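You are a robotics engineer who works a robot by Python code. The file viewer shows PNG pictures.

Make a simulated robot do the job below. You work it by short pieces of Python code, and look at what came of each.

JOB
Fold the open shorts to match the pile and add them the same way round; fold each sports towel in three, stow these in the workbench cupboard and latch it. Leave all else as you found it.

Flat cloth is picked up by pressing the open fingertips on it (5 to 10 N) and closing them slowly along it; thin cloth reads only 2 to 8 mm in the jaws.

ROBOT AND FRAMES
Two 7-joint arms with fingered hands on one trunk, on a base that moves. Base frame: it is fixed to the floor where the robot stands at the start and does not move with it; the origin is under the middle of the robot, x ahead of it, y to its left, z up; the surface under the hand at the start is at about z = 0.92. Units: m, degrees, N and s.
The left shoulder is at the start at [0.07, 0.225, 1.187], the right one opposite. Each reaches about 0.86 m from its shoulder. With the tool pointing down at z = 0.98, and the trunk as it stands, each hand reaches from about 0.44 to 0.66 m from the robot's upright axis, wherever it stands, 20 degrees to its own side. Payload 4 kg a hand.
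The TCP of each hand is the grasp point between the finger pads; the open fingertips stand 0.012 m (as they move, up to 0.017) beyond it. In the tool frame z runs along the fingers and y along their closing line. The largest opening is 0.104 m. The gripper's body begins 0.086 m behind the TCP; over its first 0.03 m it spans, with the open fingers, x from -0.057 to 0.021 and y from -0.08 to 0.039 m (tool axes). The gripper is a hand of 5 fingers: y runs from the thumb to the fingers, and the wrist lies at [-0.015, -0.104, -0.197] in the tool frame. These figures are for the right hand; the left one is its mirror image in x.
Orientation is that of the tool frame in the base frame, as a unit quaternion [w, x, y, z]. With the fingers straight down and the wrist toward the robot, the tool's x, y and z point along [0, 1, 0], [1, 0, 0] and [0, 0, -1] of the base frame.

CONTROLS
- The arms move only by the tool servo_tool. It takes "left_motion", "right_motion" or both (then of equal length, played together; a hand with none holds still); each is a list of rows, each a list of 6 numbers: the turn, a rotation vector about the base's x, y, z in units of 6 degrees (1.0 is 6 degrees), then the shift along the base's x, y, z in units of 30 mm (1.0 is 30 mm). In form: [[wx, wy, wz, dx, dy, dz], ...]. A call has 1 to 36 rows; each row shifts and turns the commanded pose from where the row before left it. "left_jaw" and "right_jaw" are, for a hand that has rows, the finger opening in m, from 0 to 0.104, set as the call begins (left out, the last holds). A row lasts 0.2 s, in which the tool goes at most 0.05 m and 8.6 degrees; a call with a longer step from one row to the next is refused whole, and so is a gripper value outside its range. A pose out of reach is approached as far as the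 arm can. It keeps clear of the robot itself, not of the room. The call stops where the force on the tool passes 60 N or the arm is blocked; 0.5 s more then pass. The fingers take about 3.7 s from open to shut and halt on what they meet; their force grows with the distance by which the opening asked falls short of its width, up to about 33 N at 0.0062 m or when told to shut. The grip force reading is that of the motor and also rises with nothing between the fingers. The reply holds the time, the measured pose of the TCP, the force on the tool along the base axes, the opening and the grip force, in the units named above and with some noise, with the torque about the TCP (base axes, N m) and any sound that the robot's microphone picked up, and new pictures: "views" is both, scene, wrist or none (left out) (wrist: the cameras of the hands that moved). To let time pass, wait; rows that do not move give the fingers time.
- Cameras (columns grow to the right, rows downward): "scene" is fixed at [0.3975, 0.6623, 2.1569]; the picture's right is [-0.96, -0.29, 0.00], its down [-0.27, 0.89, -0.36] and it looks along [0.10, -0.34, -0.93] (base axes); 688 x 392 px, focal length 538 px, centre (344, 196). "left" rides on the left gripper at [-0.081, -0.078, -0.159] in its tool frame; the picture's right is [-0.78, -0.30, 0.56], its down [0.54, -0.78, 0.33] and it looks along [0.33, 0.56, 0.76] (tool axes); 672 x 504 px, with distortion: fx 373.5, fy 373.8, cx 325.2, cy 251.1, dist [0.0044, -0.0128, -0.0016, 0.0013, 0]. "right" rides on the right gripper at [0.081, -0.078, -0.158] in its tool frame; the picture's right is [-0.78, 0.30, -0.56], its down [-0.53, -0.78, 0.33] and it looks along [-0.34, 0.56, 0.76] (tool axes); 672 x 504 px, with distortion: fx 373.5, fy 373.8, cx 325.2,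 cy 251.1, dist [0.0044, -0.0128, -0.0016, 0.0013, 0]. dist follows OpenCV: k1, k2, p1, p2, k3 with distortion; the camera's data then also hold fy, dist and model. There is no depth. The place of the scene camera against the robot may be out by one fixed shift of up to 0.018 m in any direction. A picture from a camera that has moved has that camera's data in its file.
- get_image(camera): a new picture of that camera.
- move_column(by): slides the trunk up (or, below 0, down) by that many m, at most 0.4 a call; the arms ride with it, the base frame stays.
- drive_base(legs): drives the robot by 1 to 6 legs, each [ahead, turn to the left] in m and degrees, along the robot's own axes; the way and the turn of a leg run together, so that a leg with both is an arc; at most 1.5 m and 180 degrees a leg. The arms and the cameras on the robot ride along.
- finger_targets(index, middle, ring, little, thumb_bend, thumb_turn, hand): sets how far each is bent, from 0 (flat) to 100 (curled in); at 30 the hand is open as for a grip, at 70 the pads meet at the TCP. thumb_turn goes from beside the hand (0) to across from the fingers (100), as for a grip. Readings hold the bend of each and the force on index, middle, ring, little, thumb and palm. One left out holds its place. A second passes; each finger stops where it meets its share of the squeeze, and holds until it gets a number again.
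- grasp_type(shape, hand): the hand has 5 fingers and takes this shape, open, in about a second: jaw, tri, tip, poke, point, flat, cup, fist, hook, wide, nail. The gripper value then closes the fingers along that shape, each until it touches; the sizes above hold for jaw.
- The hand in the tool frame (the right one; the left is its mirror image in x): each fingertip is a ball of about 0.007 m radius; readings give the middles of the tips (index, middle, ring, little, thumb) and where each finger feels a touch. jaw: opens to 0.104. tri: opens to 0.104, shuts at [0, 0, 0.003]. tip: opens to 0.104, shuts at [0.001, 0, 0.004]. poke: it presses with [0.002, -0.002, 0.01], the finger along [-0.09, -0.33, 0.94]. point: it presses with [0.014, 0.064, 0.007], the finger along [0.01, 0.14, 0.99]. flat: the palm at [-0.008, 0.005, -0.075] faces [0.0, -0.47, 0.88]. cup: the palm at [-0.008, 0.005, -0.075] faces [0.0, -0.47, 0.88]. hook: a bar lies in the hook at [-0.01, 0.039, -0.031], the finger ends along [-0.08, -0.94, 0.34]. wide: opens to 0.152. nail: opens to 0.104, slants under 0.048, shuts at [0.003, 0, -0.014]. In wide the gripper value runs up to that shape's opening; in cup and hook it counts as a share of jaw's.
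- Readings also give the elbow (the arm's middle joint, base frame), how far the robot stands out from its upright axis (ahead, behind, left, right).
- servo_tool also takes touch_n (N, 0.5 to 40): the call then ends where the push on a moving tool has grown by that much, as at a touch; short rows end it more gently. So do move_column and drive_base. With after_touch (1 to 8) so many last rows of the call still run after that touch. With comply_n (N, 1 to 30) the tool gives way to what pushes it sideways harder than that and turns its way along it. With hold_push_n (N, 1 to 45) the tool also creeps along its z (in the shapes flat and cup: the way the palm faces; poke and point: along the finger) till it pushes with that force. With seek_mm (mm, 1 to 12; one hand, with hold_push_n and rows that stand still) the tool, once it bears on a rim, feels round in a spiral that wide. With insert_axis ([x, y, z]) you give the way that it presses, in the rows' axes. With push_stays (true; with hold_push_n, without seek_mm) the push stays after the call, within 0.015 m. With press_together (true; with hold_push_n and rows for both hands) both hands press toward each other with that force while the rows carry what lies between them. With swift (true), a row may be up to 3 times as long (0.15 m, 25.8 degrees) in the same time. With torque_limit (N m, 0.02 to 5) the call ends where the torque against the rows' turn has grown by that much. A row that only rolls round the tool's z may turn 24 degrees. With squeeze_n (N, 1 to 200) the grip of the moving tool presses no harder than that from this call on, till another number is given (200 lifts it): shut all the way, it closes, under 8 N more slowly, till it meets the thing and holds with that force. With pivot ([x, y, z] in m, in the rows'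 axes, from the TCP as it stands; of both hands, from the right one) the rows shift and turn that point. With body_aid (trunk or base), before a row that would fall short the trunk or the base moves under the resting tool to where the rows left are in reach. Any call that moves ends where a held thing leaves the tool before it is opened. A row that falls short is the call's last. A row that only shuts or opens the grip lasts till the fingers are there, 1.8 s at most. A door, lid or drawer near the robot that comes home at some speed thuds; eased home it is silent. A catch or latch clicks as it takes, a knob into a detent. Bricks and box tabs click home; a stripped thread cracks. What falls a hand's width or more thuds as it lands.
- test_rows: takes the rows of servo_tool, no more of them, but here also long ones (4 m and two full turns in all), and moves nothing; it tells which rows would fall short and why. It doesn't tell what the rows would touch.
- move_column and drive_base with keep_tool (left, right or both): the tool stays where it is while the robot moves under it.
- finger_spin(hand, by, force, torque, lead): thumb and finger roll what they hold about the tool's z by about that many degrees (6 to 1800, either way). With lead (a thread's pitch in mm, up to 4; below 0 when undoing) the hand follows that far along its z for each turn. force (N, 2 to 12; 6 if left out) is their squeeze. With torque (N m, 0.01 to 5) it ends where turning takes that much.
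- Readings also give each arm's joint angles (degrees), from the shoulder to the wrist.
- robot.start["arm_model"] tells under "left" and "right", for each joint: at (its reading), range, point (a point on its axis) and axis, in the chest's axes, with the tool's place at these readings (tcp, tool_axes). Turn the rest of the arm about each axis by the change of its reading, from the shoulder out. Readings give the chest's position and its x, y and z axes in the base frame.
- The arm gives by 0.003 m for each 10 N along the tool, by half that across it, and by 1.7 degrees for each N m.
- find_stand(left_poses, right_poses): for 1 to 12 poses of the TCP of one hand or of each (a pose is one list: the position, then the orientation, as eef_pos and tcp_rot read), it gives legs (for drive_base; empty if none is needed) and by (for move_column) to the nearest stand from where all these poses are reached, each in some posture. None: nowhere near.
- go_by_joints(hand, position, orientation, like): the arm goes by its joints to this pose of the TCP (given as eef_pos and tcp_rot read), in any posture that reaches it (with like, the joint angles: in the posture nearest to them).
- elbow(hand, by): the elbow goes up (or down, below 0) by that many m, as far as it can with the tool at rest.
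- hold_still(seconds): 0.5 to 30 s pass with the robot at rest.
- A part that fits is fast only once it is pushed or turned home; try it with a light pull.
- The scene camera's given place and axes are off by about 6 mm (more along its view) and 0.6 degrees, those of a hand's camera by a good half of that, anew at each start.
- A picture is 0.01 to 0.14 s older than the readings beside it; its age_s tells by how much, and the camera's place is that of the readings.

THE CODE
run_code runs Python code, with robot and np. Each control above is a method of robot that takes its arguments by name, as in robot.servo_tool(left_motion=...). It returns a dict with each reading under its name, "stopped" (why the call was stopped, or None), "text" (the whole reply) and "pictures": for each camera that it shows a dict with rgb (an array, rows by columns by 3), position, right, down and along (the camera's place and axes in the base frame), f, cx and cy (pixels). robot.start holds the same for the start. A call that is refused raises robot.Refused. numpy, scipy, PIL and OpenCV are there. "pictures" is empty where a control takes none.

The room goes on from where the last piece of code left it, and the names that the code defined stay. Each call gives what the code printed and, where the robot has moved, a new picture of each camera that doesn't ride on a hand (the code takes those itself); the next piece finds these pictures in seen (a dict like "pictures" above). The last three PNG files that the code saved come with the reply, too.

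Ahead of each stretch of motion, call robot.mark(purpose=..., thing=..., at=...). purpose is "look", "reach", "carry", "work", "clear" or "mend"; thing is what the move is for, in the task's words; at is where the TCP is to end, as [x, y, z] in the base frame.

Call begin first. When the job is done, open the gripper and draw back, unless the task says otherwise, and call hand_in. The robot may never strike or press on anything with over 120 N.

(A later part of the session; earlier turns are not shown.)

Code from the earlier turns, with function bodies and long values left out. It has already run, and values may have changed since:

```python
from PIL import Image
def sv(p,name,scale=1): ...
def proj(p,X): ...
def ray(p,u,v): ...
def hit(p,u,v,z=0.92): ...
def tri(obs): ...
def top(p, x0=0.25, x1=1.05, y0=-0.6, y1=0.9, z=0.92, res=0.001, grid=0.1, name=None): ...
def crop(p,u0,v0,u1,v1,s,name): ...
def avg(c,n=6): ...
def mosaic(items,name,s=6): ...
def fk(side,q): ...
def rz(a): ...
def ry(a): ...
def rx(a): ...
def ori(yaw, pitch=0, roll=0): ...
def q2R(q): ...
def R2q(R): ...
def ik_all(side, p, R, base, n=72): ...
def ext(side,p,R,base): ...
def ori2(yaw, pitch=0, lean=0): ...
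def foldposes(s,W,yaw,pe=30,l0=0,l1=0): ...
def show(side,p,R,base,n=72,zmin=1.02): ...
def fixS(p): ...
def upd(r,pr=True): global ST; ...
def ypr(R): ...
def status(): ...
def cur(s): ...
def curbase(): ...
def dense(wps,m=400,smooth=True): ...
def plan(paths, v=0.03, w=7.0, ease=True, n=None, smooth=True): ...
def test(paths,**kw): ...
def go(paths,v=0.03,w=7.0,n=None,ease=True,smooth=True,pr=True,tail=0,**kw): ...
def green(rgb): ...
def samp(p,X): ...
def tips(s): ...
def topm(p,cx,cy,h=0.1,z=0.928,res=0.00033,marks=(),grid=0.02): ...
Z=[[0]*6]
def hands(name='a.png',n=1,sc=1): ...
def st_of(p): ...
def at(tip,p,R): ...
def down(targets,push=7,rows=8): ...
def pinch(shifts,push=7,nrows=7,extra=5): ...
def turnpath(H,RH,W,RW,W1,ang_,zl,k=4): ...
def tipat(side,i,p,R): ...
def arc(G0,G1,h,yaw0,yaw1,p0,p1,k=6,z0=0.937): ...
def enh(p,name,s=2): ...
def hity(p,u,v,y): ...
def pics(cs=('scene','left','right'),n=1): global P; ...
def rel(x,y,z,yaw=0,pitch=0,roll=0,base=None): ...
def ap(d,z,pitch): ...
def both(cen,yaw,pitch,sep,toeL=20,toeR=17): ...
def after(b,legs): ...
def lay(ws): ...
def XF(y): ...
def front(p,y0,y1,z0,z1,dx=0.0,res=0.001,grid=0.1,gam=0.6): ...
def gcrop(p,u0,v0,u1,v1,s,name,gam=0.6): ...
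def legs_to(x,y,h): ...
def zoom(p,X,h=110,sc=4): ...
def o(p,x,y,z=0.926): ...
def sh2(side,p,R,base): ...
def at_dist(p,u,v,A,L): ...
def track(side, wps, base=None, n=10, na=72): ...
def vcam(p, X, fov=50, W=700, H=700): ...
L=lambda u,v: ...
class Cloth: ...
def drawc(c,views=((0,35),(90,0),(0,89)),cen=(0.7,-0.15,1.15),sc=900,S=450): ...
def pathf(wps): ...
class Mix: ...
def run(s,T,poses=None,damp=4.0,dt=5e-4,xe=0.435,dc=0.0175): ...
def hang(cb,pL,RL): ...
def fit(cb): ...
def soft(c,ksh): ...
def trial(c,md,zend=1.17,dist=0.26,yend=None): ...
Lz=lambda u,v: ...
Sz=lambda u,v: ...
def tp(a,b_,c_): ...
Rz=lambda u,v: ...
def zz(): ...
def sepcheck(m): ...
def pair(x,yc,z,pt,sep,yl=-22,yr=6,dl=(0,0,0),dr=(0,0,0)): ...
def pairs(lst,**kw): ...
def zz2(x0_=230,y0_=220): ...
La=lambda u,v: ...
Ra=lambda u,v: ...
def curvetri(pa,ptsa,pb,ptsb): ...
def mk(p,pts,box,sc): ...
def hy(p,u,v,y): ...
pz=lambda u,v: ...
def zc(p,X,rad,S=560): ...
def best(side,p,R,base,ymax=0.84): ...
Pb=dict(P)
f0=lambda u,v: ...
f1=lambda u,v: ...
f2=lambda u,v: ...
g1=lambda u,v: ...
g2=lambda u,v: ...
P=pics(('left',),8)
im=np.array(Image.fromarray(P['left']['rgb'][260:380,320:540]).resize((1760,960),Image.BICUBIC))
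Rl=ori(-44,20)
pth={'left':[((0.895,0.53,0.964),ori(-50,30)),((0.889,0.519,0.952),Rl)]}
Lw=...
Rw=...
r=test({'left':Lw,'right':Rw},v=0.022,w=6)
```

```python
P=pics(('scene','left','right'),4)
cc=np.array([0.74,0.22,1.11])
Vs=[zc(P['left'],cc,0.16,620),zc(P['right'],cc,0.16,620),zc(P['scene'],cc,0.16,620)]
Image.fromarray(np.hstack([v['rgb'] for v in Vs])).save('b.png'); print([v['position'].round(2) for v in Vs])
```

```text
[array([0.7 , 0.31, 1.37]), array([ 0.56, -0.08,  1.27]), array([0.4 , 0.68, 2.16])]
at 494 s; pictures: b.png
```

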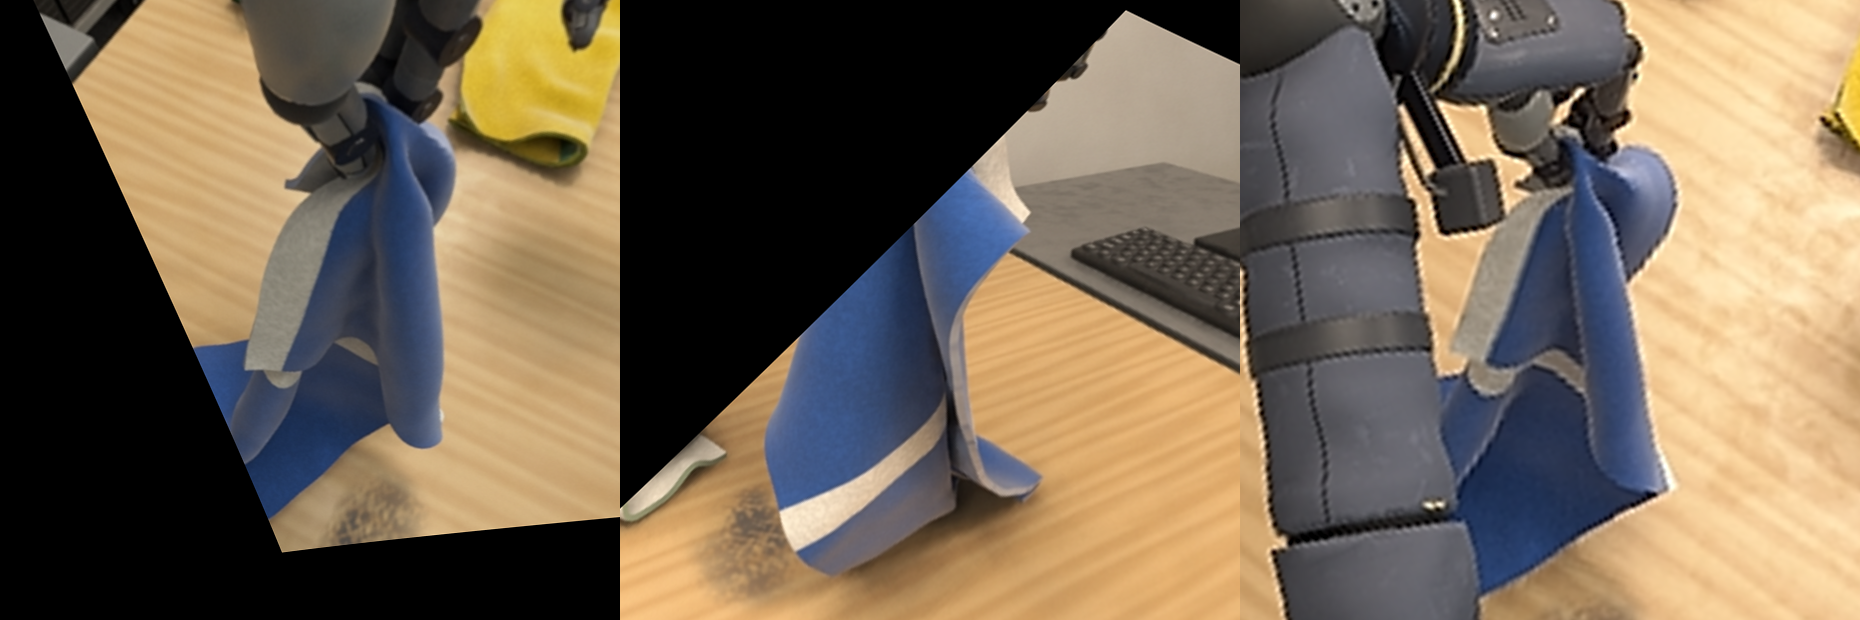

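```python
V=Vs; f0=lambda u,v:(V[0],u,v); f1=lambda u,v:(V[1],u-620,v); f2=lambda u,v:(V[2],u-1240,v)
T=tips('left'); print(T[4],proj(V[2],T[4]).round()+[1240,0],proj(V[0],T[4]).round())
print('A',tri([f0(246,370),f2(1453,352)])); print('A in',tri([f0(285,371),f2(1487,362)]))
print('B',tri([f0(286,187),f2(1515,183)]),tri([f0(286,187),f1(1030,215)]))
print('bulge',tri([f2(1650,150),f1(1030,232)]),tri([f0(440,130),f1(1030,232)]))
print('tube end',tri([f0(440,415),f2(1672,482),f1(783,510)]))
print('A edge'); curvetri(f0,[(255,320),(265,260),(290,215),(330,185)],f2,[(1453,352),(1470,300),(1490,245),(1520,205),(1560,188)])
print('A long'); curvetri(f0,[(310,368),(335,340),(372,345)],f2,[(1487,362),(1510,365),(1540,350),(1570,358),(1585,375)])
```

```text
[0.7398 0.1971 1.2139] [1579.  173.] [339. 152.]
A (array([0.76082067, 0.26489315, 1.10637158]), [0.006235193323340417, 0.006235193323340544])
A in (array([0.74163018, 0.25974017, 1.11292861]), [0.0069958538495115625, 0.006995853849511399])
B (array([0.72123999, 0.26882846, 1.30975111]), [0.003283234227213085, 0.00328323422721304]) (array([0.7706167 , 0.18657171, 1.16295964]), [0.0039034339246942756, 0.003903433924694354])
bulge (array([0.73609761, 0.14255613, 1.17413383]), [0.002641181677220389, 0.0026411816772203708]) (array([0.72211576, 0.13414261, 1.1764618 ]), [0.008667218725978233, 0.00866721872597836])
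tube end (array([0.65101221, 0.22139581, 1.01872855]), [0.005119925869830391, 0.0048396789870862565, 0.0013147749479264469])
A edge
   (255, 320) [0.71  0.293 1.322] 0.0
   (265, 260) [0.719 0.278 1.299] 0.0
   (290, 215) [0.717 0.273 1.307] 0.0
   (330, 185) [0.714 0.267 1.307] 0.0
A long
   (310, 368) [0.724 0.252 1.131] 0.0
   (335, 340) [0.729 0.205 1.029] 0.0
   (372, 345) [0.706 0.225 1.092] 0.0073
at 494 s; pictures: none, as the robot has not moved
```

```python
Lw=[((0.64,0.155,1.235),ori(-132,5)),((0.545,0.13,1.245),ori(-152,5))]
Rw=[((0.67,-0.01,1.12),ori(18,0,62)),((0.67,0.07,1.13),ori(45,0,72))]
track('left',Lw,n=2); track('right',Rw+[((0.60,0.165,1.14),ori(50,0,72))],n=3)
r=test({'left':Lw,'right':Rw},v=0.02,w=6)
r=test({'left':Lw+[Lw[-1]],'right':Rw+[((0.595,0.175,1.14),ori(50,0,72))]},v=0.02,w=6)
```

```text
(array([0.64, 0.16, 1.23]), 21, [93, 20, -68, 62, 121, -94, -61], array([0.58, 0.48, 1.31]))
   (array([0.55, 0.13, 1.25]), 19, [96, 15, -72, 71, 130, -96, -66], array([0.57, 0.45, 1.33]))
   (array([ 0.67, -0.01,  1.12]), 36, [71, 26, -57, 42, 127, -79, -10], array([ 0.32, -0.15,  1.19]))
   None
   (array([0.6 , 0.16, 1.14]), 22, [70, 10, -60, 46, 133, -93, -8], array([ 0.37, -0.07,  1.18]))
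13 rows: right hand would fall short: row 9, 10, 11, 12, 13 (row 9: the arm is stretched; short by 0.006 m and 3.0 degrees; no clear posture reaches the last pose from here; it does with the base 0.1 m ahead and 0.0 to the left; it does with the tool turned by [7.0, -7.0, -29.0] degrees about the base axes; with body_aid the robot looks for a place from which the rows are in reach)
left fingertips at the last pose, as now bent (base frame): [[0.536, 0.132, 1.241], [0.547, 0.119, 1.242], [0.559, 0.106, 1.246], [0.565, 0.092, 1.258], [0.552, 0.137, 1.241]]
right fingertips at the last pose, as now bent (base frame): [[0.682, 0.09, 1.135], [0.686, 0.086, 1.119], [0.692, 0.081, 1.105], [0.705, 0.071, 1.093], [0.653, 0.057, 1.129]]
20 rows: right hand would fall short: row 9, 10, 11, 12 (row 9: the arm is stretched; short by 0.003 m and 1.0 degrees; another posture of the arm reaches the last pose; with body_aid the robot looks for a place from which the rows are in reach)
left fingertips at the last pose, as now bent (base frame): [[0.536, 0.132, 1.241], [0.547, 0.119, 1.242], [0.558, 0.106, 1.246], [0.565, 0.092, 1.258], [0.551, 0.137, 1.241]]
right fingertips at the last pose, as now bent (base frame): [[0.605, 0.196, 1.145], [0.609, 0.193, 1.129], [0.616, 0.188, 1.115], [0.63, 0.179, 1.103], [0.579, 0.161, 1.139]]
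at 494 s; pictures: scene
```

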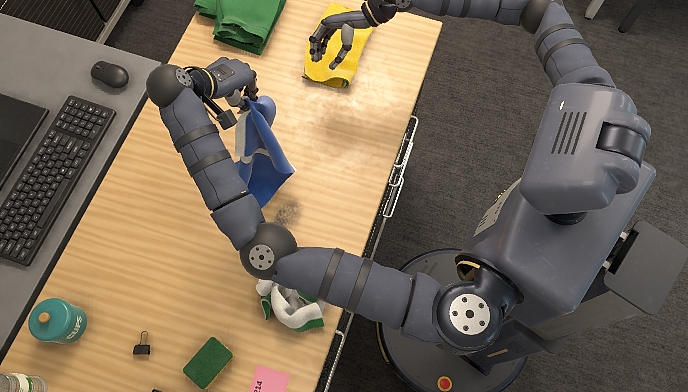

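```python
Lw=[((0.63,0.175,1.24),ori(-134,5)),((0.515,0.17,1.25),ori(-156,5))]
Rw=[((0.65,0.0,1.125),ori(5,0,60)),((0.635,0.06,1.14),ori(22,0,70))]
track('left',Lw,n=2)
r=test({'left':Lw,'right':Rw},v=0.018,w=5)
robot.mark(purpose='reach',thing='blue sports towel, first corner',at=[0.57,0.21,1.14])
if 'every row' in r['text']: go({'left':Lw,'right':Rw},v=0.018,w=5,tail=2)
hands('a.png',3)
cc=np.array([0.55,0.2,1.14])
Vs=[zc(P['left'],cc,0.14,620),zc(P['right'],cc,0.14,620),zc(P['scene'],cc,0.14,620)]
Image.fromarray(np.hstack([v['rgb'] for v in Vs])).save('b.png'); print([v['position'].round(2) for v in Vs])
```

```text
(array([0.63, 0.18, 1.24]), 20, [94, 23, -68, 67, 123, -95, -61], array([0.58, 0.5 , 1.31]))
   (array([0.52, 0.17, 1.25]), 20, [97, 22, -73, 83, 135, -95, -65], array([0.57, 0.49, 1.33]))
15 rows: every row is in reach
left fingertips at the last pose, as now bent (base frame): [[0.506, 0.173, 1.246], [0.516, 0.159, 1.247], [0.527, 0.145, 1.251], [0.532, 0.131, 1.263], [0.522, 0.177, 1.246]]
right fingertips at the last pose, as now bent (base frame): [[0.653, 0.074, 1.145], [0.656, 0.069, 1.129], [0.66, 0.061, 1.115], [0.668, 0.046, 1.104], [0.614, 0.055, 1.139]]
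t 497.3 stopped: None base [0.1042, 0.3081, -19.9] chest z 1.2822
  left [0.5155, 0.1706, 1.2506] z=[-0.08 -0.03 -1.  ] y=[-0.91 -0.41  0.09] F [1.5, 1.6, 0.4] open 0.0 gf 33.0 ff [0.0, 0.0, 0.0, 0.1, 0.1, 0.0] q [88, 19, -59, 83, 125, -102, -58] elb [0.576, 0.471, 1.284]
  right [0.6354, 0.0605, 1.1403] z=[-0.35  0.87 -0.34] y=[0.93 0.38 0.  ] F [-1.6, -1.2, 1.6] open 0.0297 gf 0.0 ff [0.0, 0.0, 0.0, 0.0, 0.0, 0.1] q [64, 28, -52, 60, 129, -74, 1] elb [0.301, -0.152, 1.16]
[array([0.56, 0.28, 1.4 ]), array([ 0.61, -0.08,  1.27]), array([0.4 , 0.68, 2.16])]
at 498 s; pictures: scene, a.png, b.png
```

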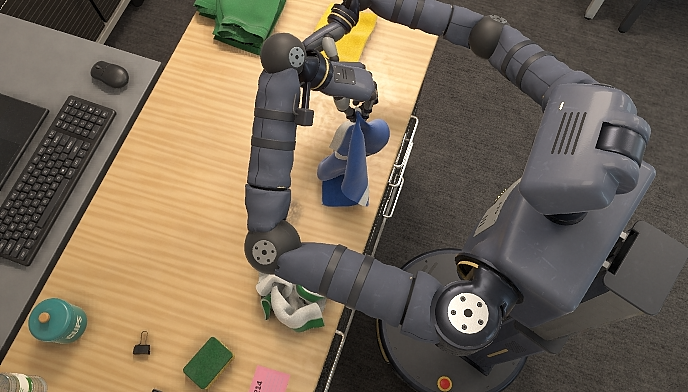

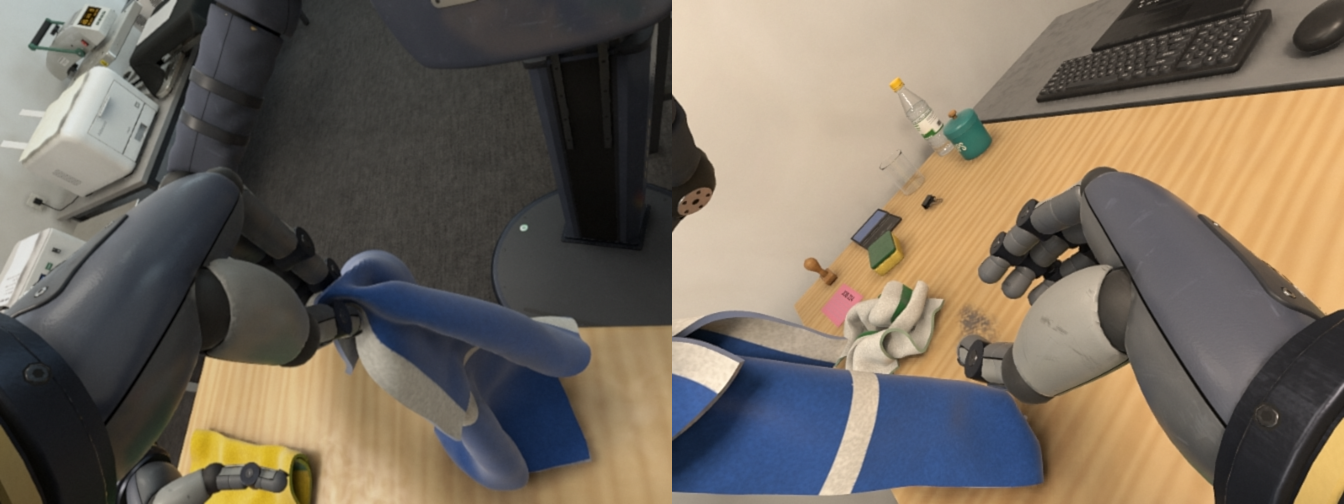

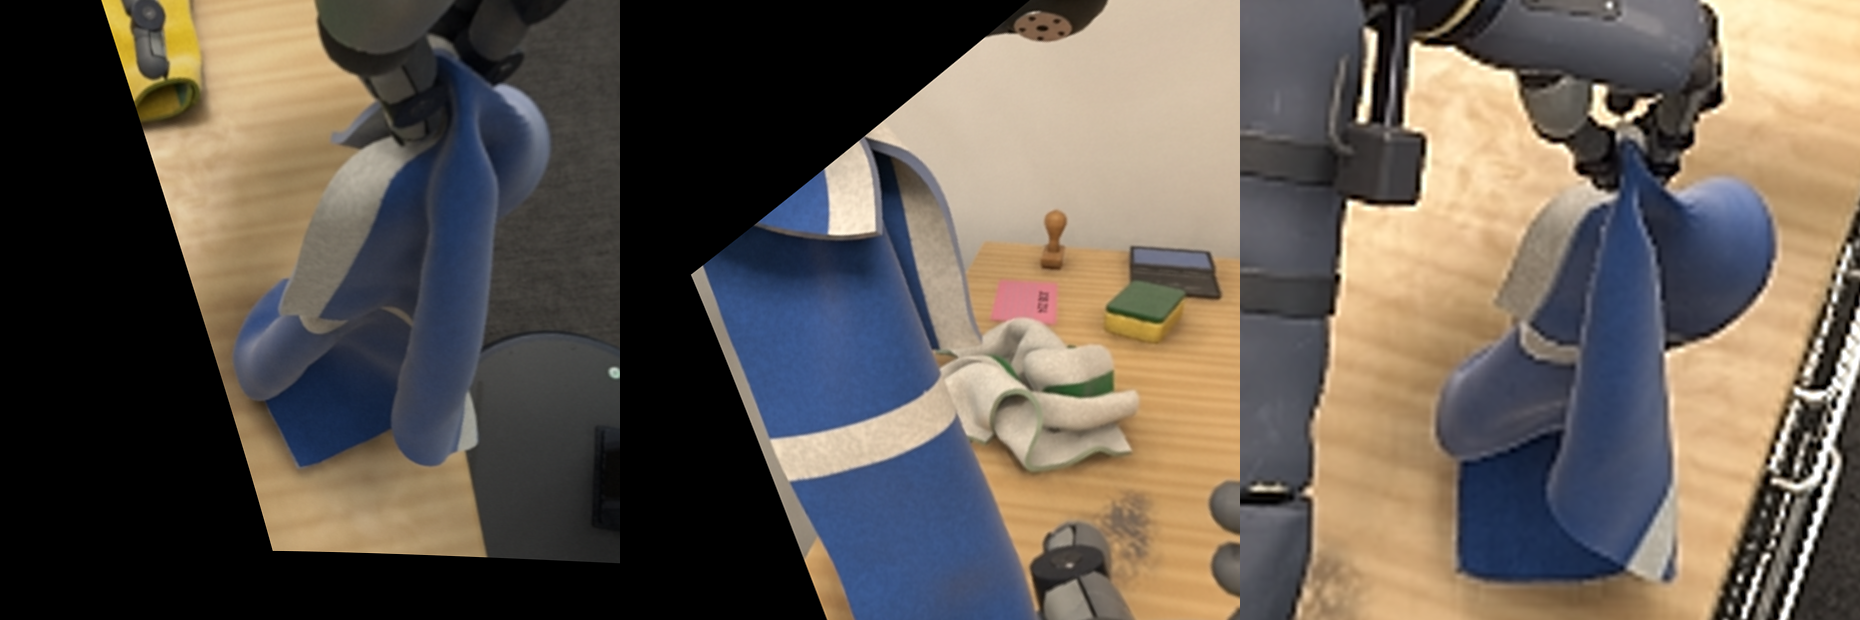

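```python
V=Vs; f0=lambda u,v:(V[0],u,v); f1=lambda u,v:(V[1],u-620,v); f2=lambda u,v:(V[2],u-1240,v)
print('A',tri([f0(280,316),f1(982,345)])); print('A in',tri([f0(322,322),f1(938,350)]))
print('B',tri([f0(333,138),f1(878,235)]))
print('A edge'); curvetri(f1,[(972,310),(965,260),(945,205),(915,160)],f0,[(280,316),(295,265),(312,215),(345,170),(390,138),(420,145)])
print('A stripe line'); curvetri(f1,[(925,300),(905,240)],f0,[(322,322),(350,270),(378,210),(400,170),(440,140)])
print('roll: stripe',tri([f0(303,325),f1(945,385)]), 'foot',tri([f0(240,370),f1(1035,600)]))
print('roll line'); 
for v in (260,330,400): print([ (V[1]['position']+t*ray(V[1],(885+(v-235)*0.4)-620,v)).round(3) for t in (0.27,0.30)])
```

```text
A (array([0.56909446, 0.19670672, 1.12638661]), [0.005393493019155482, 0.00539349301915567])
A in (array([0.5488208 , 0.20129144, 1.11956384]), [0.004656509775344896, 0.004656509775344841])
B (array([0.53634669, 0.14927003, 1.19220207]), [0.005149679368768614, 0.005149679368768804])
A edge
   (972, 310) [0.566 0.201 1.141] 0.0026
   (965, 260) [0.564 0.208 1.162] 0.0002
   (945, 205) [0.556 0.2   1.189] 0.0
   (915, 160) [0.547 0.188 1.21 ] 0.0001
A stripe line
   (925, 300) [0.546 0.207 1.142] 0.0002
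   (905, 240) [0.538 0.203 1.171] 0.0001
roll: stripe (array([0.55537176, 0.19622455, 1.10406724]), [0.002519459250568592, 0.002519459250568355]) foot (array([0.60192475, 0.1864784 , 0.98902753]), [0.005349808899548737, 0.005349808899548814])
roll line
[array([0.544, 0.164, 1.176]), array([0.536, 0.191, 1.166])]
[array([0.556, 0.156, 1.151]), array([0.551, 0.183, 1.138])]
[array([0.57 , 0.146, 1.128]), array([0.565, 0.171, 1.112])]
at 498 s; pictures: none, as the robot has not moved
```

```python
B=np.array([0.572,0.197,1.126]); e1=np.array([-0.15,0.28,0.95]); e2=np.array([-0.93,0.21,-0.31]); e1/=np.linalg.norm(e1); e2-=e1*(e1@e2); e2/=np.linalg.norm(e2); nn=np.cross(e1,e2)
th=np.array([0,-0.0215,0.003])
for yw,pt,rl in ((75,0,58),(68,0,58),(68,10,62),(60,0,60),(60,10,66)):
    Rg=ori(yw,pt,rl)
    Rw=[((0.625,0.14,1.15),ori(42,pt/2,64)),tp(0.017,-0.025,0.016),tp(0.017,0.018,0.008)]
    r=robot.test_rows(**plan({'right':Rw},v=0.02)); print(yw,pt,rl,'ang %.0f'%np.degrees(np.arccos(-Rg[:,1]@nn)),r['text'].split('\n')[0][:200])
```

```text
75 0 58 ang 13 every row is in reach
68 0 58 ang 14 every row is in reach
68 10 62 ang 23 every row is in reach
60 0 60 ang 18 every row is in reach
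60 10 66 ang 28 every row is in reach
at 498 s; pictures: scene
```

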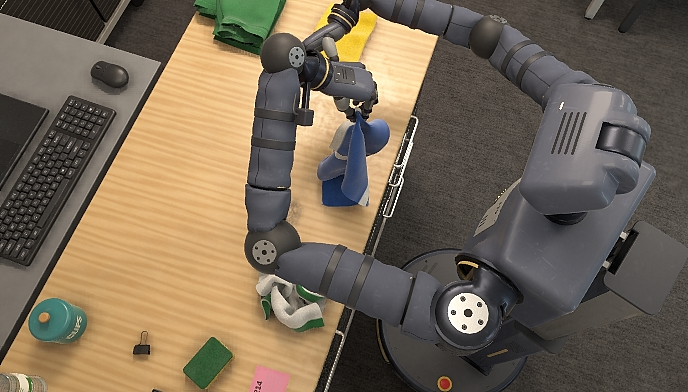

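```python
status()
print(B,e1,e2,nn,th)
hands('a.png')
```

```text
t 497.3 stopped: None base [0.1042, 0.3081, -19.9] chest z 1.2822
  left [0.5155, 0.1706, 1.2506] z=[-0.08 -0.03 -1.  ] y=[-0.91 -0.41  0.09] F [1.5, 1.6, 0.4] open 0.0 gf 33.0 ff [0.0, 0.0, 0.0, 0.1, 0.1, 0.0] q [88, 19, -59, 83, 125, -102, -58] elb [0.576, 0.471, 1.284]
  right [0.6354, 0.0605, 1.1403] z=[-0.35  0.87 -0.34] y=[0.93 0.38 0.  ] F [-1.6, -1.2, 1.6] open 0.0297 gf 0.0 ff [0.0, 0.0, 0.0, 0.0, 0.0, 0.1] q [64, 28, -52, 60, 129, -74, 1] elb [0.301, -0.152, 1.16]
[0.572 0.197 1.126] [-0.14974565  0.27952521  0.94838911] [-0.94633403  0.23733451 -0.21937239] [-0.28640557 -0.93034294  0.22898441] [ 0.     -0.0215  0.003 ]
at 498 s; pictures: a.png
```

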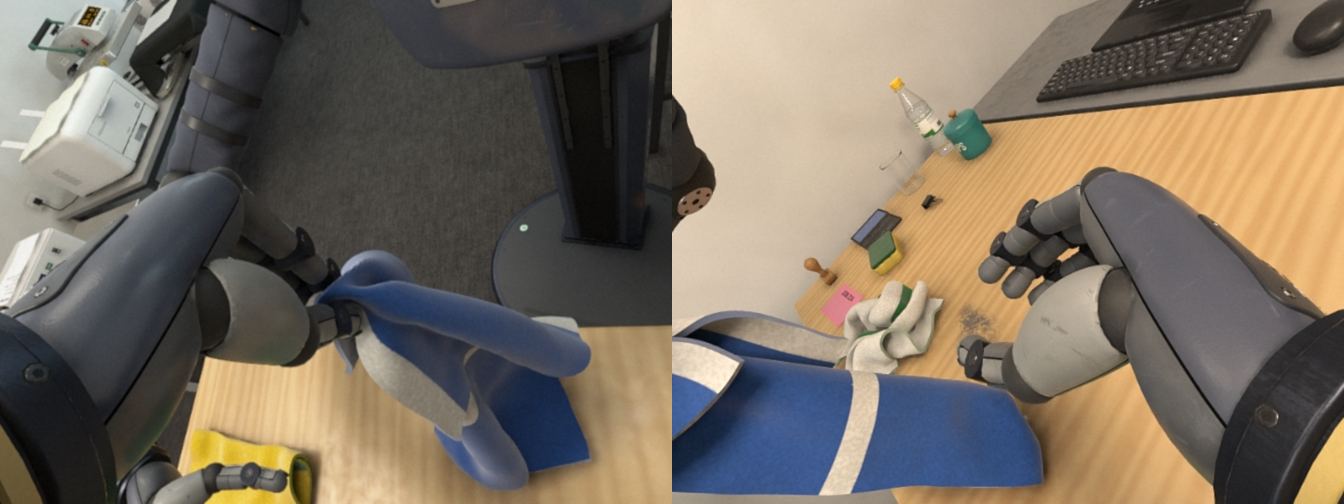

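```python
Rg=ori(70,0,58)
print(Rg if isinstance(Rg,np.ndarray) else Rg.as_matrix())
print(tp(0.017,-0.025,0.016), tp(0.017,0.018,0.008))
P=pics()
for c in P: print(c, proj(P[c],B), P[c]['position'])
from PIL import Image
ims=[zc(P[c],B,0.09,460) for c in ('scene','left','right')]
print(type(ims[0]))
def _im(x):
    if isinstance(x,dict): return x['rgb']
    if isinstance(x,tuple): return _im(x[0])
    return np.asarray(x)
Image.fromarray(np.hstack([_im(i) for i in ims])).save('b.png')
Image.fromarray(P['scene']['rgb']).resize((1376,784)).save('a.png')
```

```text
[[-0.49796122  0.34202014 -0.79690454]
 [ 0.18124306  0.93969262  0.29004953]
 [ 0.8480481   0.         -0.52991926]]
(array([0.59827433, 0.20026632, 1.15286043]), array([[-0.49796122,  0.34202014, -0.79690454],
       [ 0.18124306,  0.93969262,  0.29004953],
       [ 0.8480481 ,  0.        , -0.52991926]])) (array([0.55987321, 0.21791445, 1.14159554]), array([[-0.49796122,  0.34202014, -0.79690454],
       [ 0.18124306,  0.93969262,  0.29004953],
       [ 0.8480481 ,  0.        , -0.52991926]]))
scene [331.42325277 146.91370657] [0.3985 0.6773 2.1569]
left [463.64756869 454.52994017] [0.565  0.2835 1.4022]
right [174.48844381 341.92999075] [ 0.6084 -0.081   1.2694]
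<class 'dict'>
at 498 s; pictures: b.png, a.png
```

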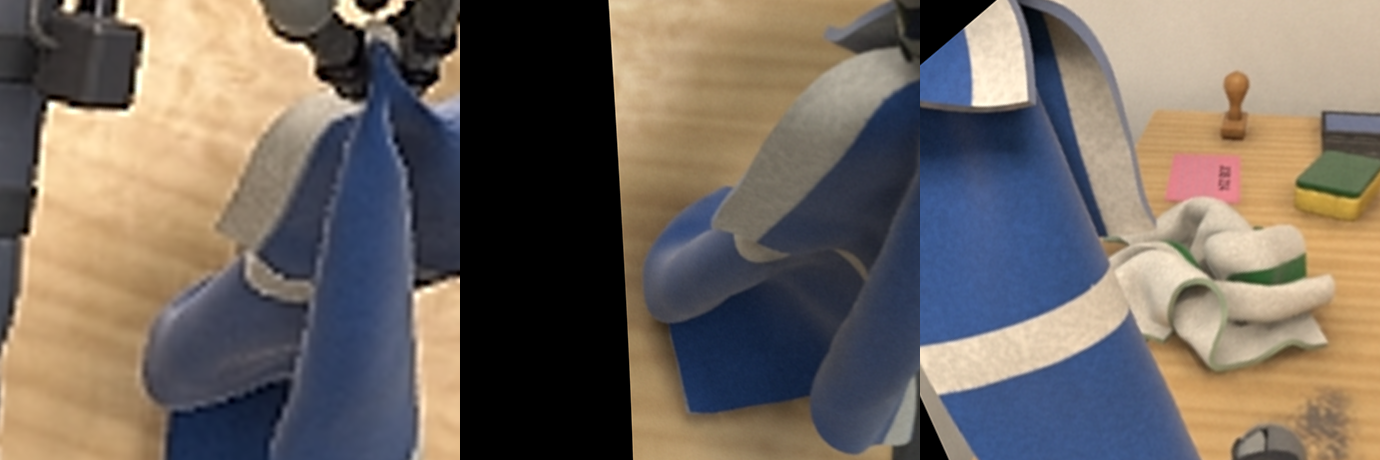

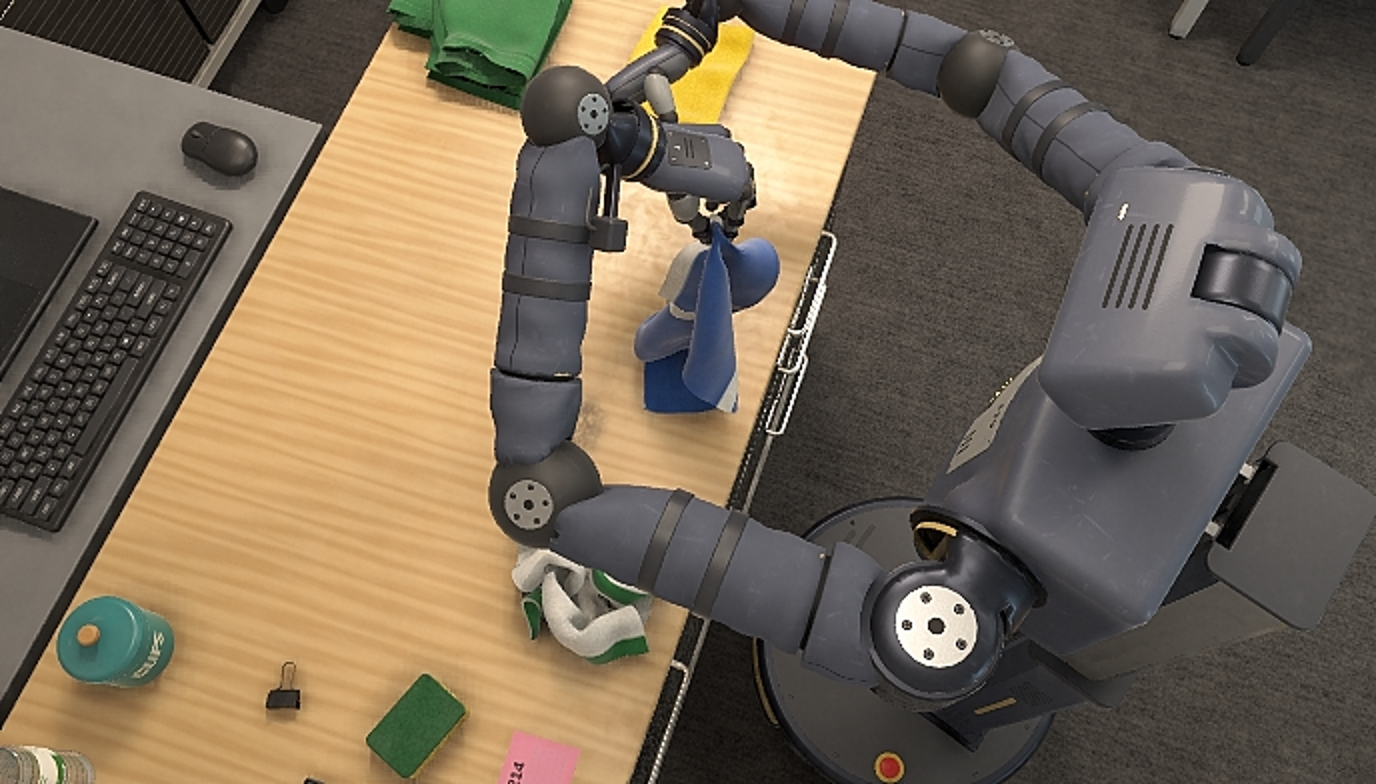

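```python
Rg=ori(70,0,58)
Rw=[((0.625,0.14,1.15),ori(42,0,64)), tp(0.017,-0.025,0.016)]
robot.mark(purpose='reach',thing='corner of the blue sports towel',at=list(tp(0.017,0.018,0.008)[0]))
r=go({'right':Rw},v=0.025,w=7.5,tail=1)
print('every row' in r['text'])
P=pics()
ims=[zc(P[c],B,0.07,460) for c in ('scene','left','right')]
Image.fromarray(np.hstack([_im(i) for i in ims])).save('b.png')
hands('a.png')
```

```text
t 500.8 stopped: None base [0.1042, 0.3081, -19.9] chest z 1.282
  left [0.5156, 0.1708, 1.2508] z=[-0.08 -0.03 -1.  ] y=[-0.91 -0.41  0.09] F [0.9, 1.2, 0.4] open 0.0 gf 33.1 ff [0.1, 0.0, 0.0, 0.1, 0.1, 0.0] q [88, 19, -59, 83, 125, -102, -58] elb [0.576, 0.471, 1.284]
  right [0.5983, 0.2004, 1.1534] z=[-0.8   0.29 -0.53] y=[ 0.35  0.94 -0.  ] F [2.0, 0.5, 1.6] open 0.0297 gf 0.1 ff [0.0, 0.0, 0.1, 0.0, 0.1, 0.0] q [83, -8, -71, 22, 132, -109, -29] elb [0.417, 0.02, 1.249]
False
at 501 s; pictures: scene, b.png, a.png
```

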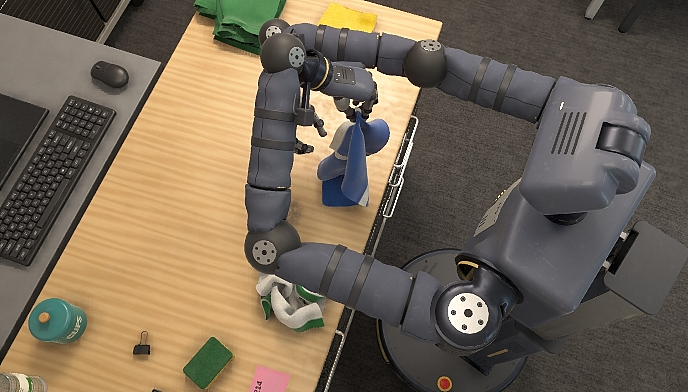

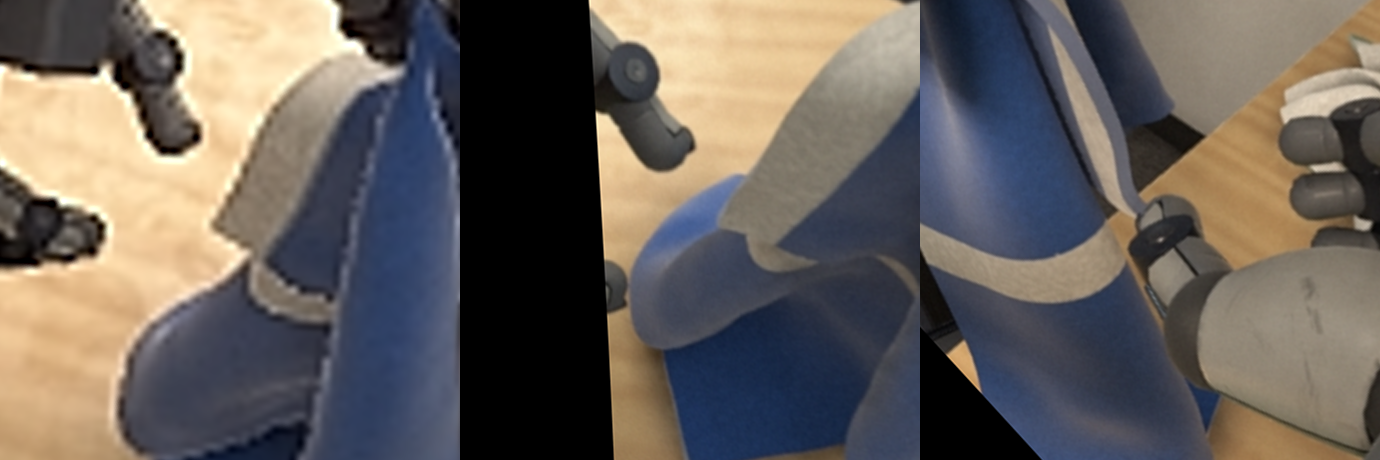

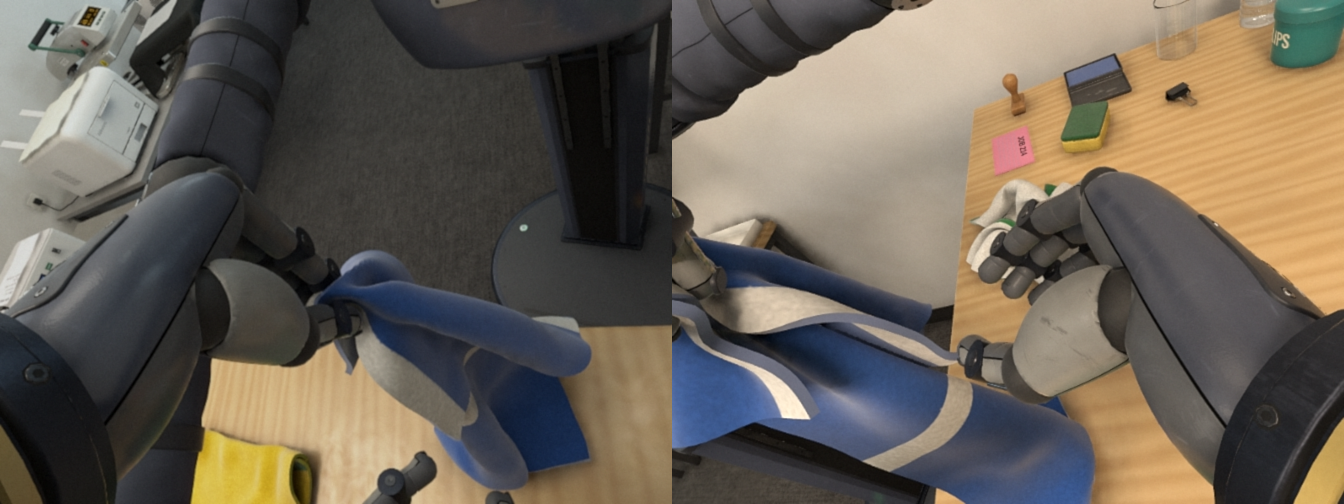

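```python
print(r['text'][:600])
T=tips('right'); print(T)
thn=tipat('right',4,*tp(0.017,0.018,0.008)); print(thn)
pts=[B,B+0.04*e1,B+0.04*e2,B+0.017*e1+0.018*e2, B+0.017*e1+0.018*e2+0.008*nn, np.array(T[4]), np.array(T[0]),np.array(T[1])]
from PIL import ImageDraw
out=[]
for c in ('scene','left','right'):
    v=zc(P[c],B+0.01*e1,0.06,560)
    im=Image.fromarray(v['rgb']); d=ImageDraw.Draw(im)
    for k,X in enumerate(pts):
        u=proj(v,X); d.ellipse([u[0]-3,u[1]-3,u[0]+3,u[1]+3],fill=(255,0,0)); d.text((u[0]+5,u[1]-5),str(k),fill=(255,255,0))
    out.append(np.asarray(im))
Image.fromarray(np.hstack(out)).save('b.png')
```

```text
time: 500.8
left_eef_pos: [0.5156, 0.1708, 1.2508]
left_tcp_rot: [0.036, 0.839, -0.542, -0.024]
left_contact_force: [0.9, 1.2, 0.4]
left_ft_torque: [-0.24, -0.02, 0.01]
left_opening: 0.0
left_finger_force: 33.1
left_shape: jaw
left_bend: [65.0, 71.0, 72.0, 72.0, 70.0, 99.0]
left_finger forces: [0.1, 0.0, 0.0, 0.1, 0.1, 0.0]
left_fingertips: [[-0.0054, 0.0082, 0.0063], [0.0094, 0.0028, 0.0029], [0.0277, -0.0005, -0.0002], [0.044, 0.0021, -0.0118], [-0.004, -0.0084, 0.0046]]
left_joint angles: [88.5, 18.8, -58.8, 83.0, 125.2, -102.1, -57.8]
left_elbow: [0.576, 0.471, 1.284]
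right_eef_pos: [0.598
[[0.5997 0.2241 1.1567]
 [0.608  0.2199 1.1421]
 [0.6201 0.2169 1.1307]
 [0.6375 0.2122 1.123 ]
 [0.5881 0.1807 1.1516]]
(array([0.56997765, 0.23764865, 1.14342908]), array([[-0.49796122,  0.34202014, -0.79690454],
       [ 0.18124306,  0.93969262,  0.29004953],
       [ 0.8480481 ,  0.        , -0.52991926]]))
at 501 s; pictures: b.png
```

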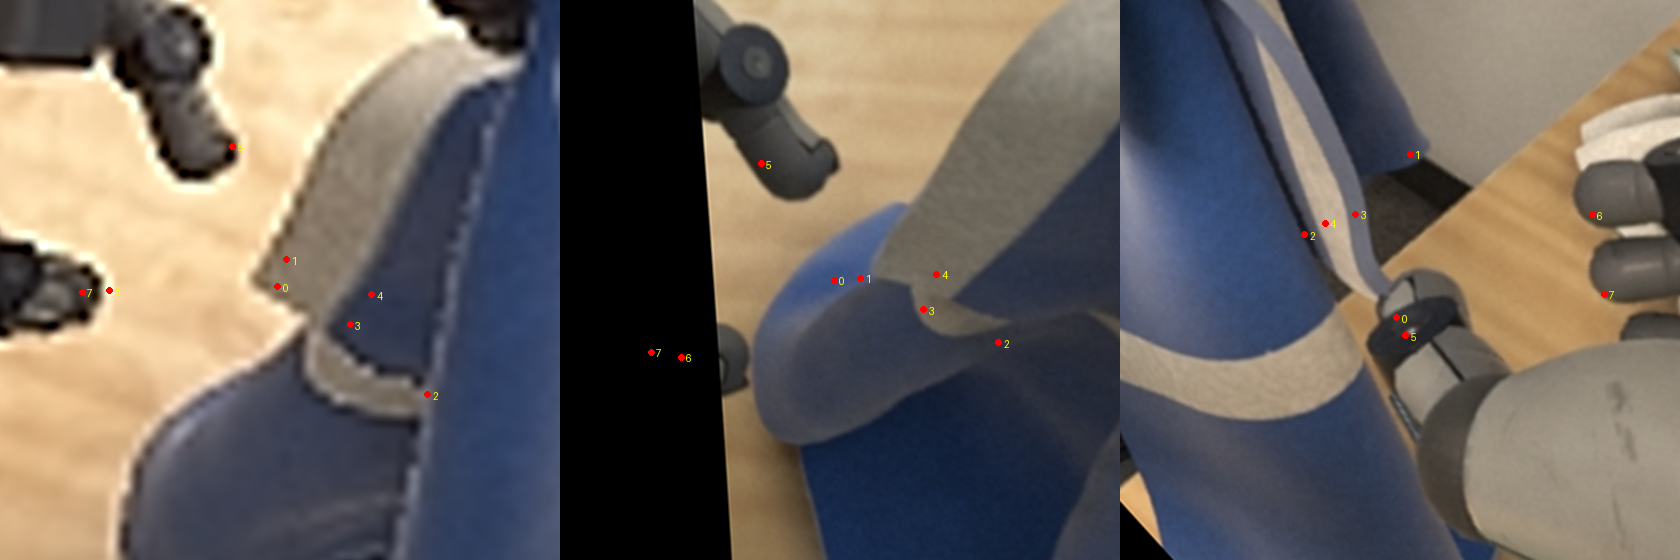

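```python
r=go({'right':[tp(0.017,0.0,0.015),tp(0.017,0.018,0.010)]},v=0.012,tail=1)
P=pics()
T=tips('right')
ims=[zc(P[c],B+0.015*e1,0.06,460) for c in ('scene','left','right')]
Image.fromarray(np.hstack([_im(i) for i in ims])).save('b.png')
hands('a.png')
```

```text
t 502.5 stopped: None base [0.1042, 0.3081, -19.9] chest z 1.2814
  left [0.5156, 0.1708, 1.2507] z=[-0.08 -0.03 -1.  ] y=[-0.91 -0.41  0.09] F [0.5, 1.0, 0.5] open 0.0 gf 32.9 ff [0.0, 0.1, 0.0, 0.0, 0.1, 0.0] q [88, 19, -59, 83, 125, -102, -58] elb [0.576, 0.471, 1.284]
  right [0.5594, 0.2161, 1.1416] z=[-0.79  0.29 -0.54] y=[ 0.34  0.94 -0.  ] F [2.6, 0.6, 3.6] open 0.0297 gf 0.0 ff [0.0, 0.1, 0.0, 0.0, 0.0, 0.0] q [78, 4, -73, 50, 136, -97, -20] elb [0.395, -0.045, 1.219]
at 503 s; pictures: scene, b.png, a.png
```

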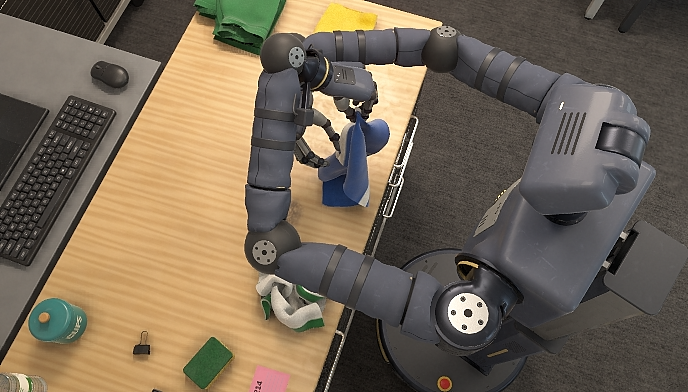

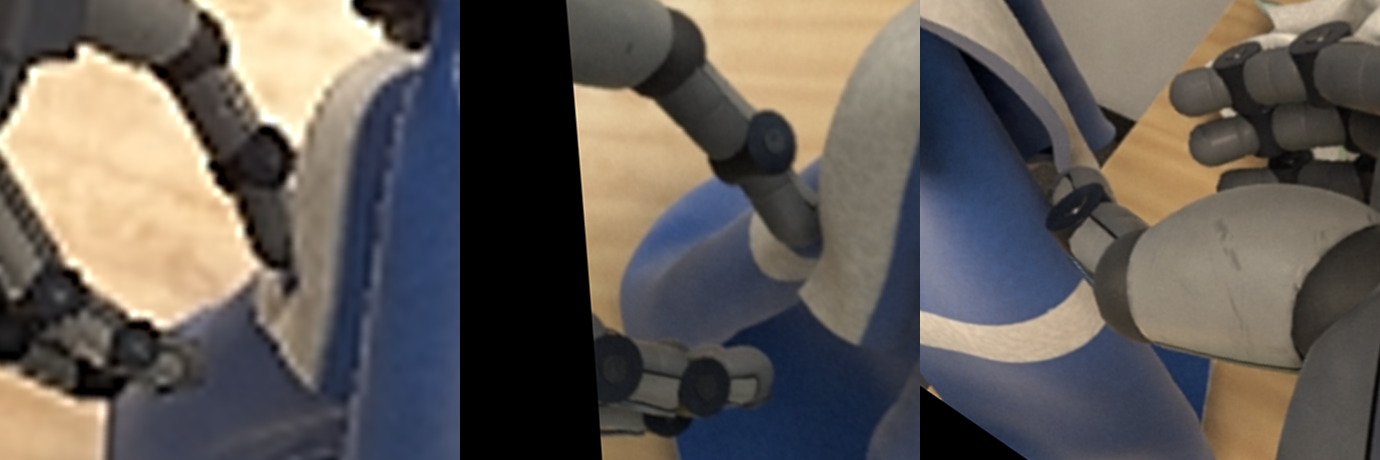

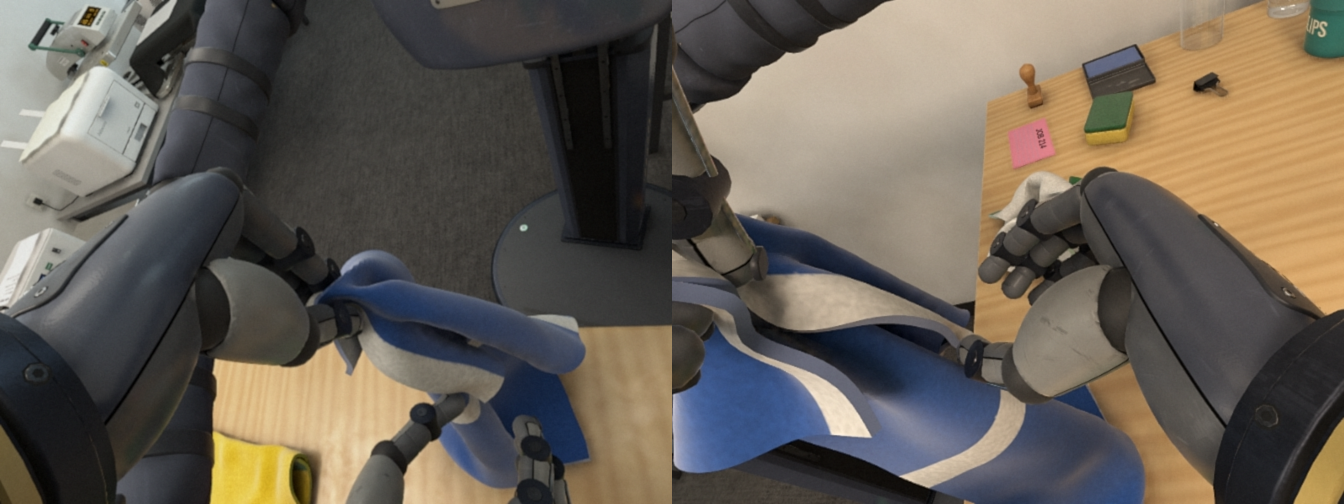

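```python
P=pics(n=2)
T=tips('right'); print(T)
X=np.array(T[4])
vs=[zc(P[c],X,0.045,560) for c in ('scene','left','right')]
Image.fromarray(np.hstack([_im(i) for i in vs])).save('b.png')
print(P['left']['position'],P['right']['position'])
```

```text
[[0.5608 0.2398 1.1449]
 [0.5692 0.2356 1.1304]
 [0.5813 0.2327 1.1191]
 [0.5988 0.228  1.1116]
 [0.549  0.1956 1.1397]]
[0.5651 0.2838 1.4024] [0.6171 0.1125 1.2942]
at 503 s; pictures: b.png
```

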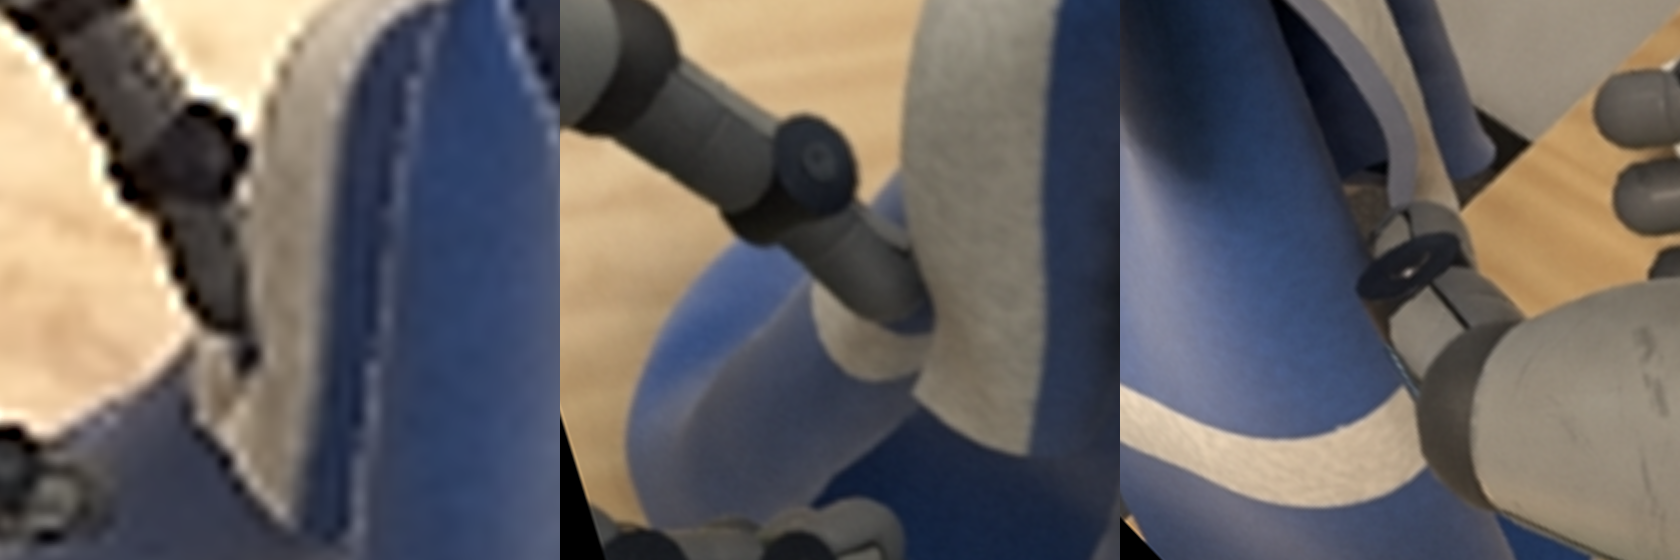

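```python
robot.mark(purpose='mend',thing='corner of the blue sports towel',at=list(tp(0.017,0.018,0.02)[0]))
r=go({'right':[tp(0.017,0.003,0.013),tp(0.015,-0.012,0.022)]},v=0.012,tail=1)
P=pics(n=2)
T=tips('right'); print(T)
vs=[zc(P[c],B+0.012*e1,0.045,560) for c in ('scene','left','right')]
Image.fromarray(np.hstack([_im(i) for i in vs])).save('b.png')
```

```text
t 504.7 stopped: None base [0.1042, 0.3081, -19.9] chest z 1.2814
  left [0.5156, 0.1708, 1.2507] z=[-0.08 -0.03 -1.  ] y=[-0.91 -0.41  0.09] F [0.5, 1.2, 0.2] open 0.0 gf 32.9 ff [0.0, 0.0, 0.0, 0.0, 0.1, 0.1] q [89, 19, -59, 83, 125, -102, -58] elb [0.576, 0.471, 1.284]
  right [0.5842, 0.1967, 1.1496] z=[-0.8   0.29 -0.53] y=[0.34 0.94 0.  ] F [2.2, 1.1, 2.7] open 0.0297 gf 0.1 ff [0.1, 0.0, 0.1, 0.0, 0.1, 0.0] q [81, -1, -72, 34, 135, -104, -25] elb [0.407, -0.016, 1.235]
[[0.5856 0.2204 1.1531]
 [0.5939 0.2163 1.1384]
 [0.6059 0.2134 1.127 ]
 [0.6233 0.2088 1.1192]
 [0.5738 0.1762 1.1476]]
at 505 s; pictures: scene, b.png
```

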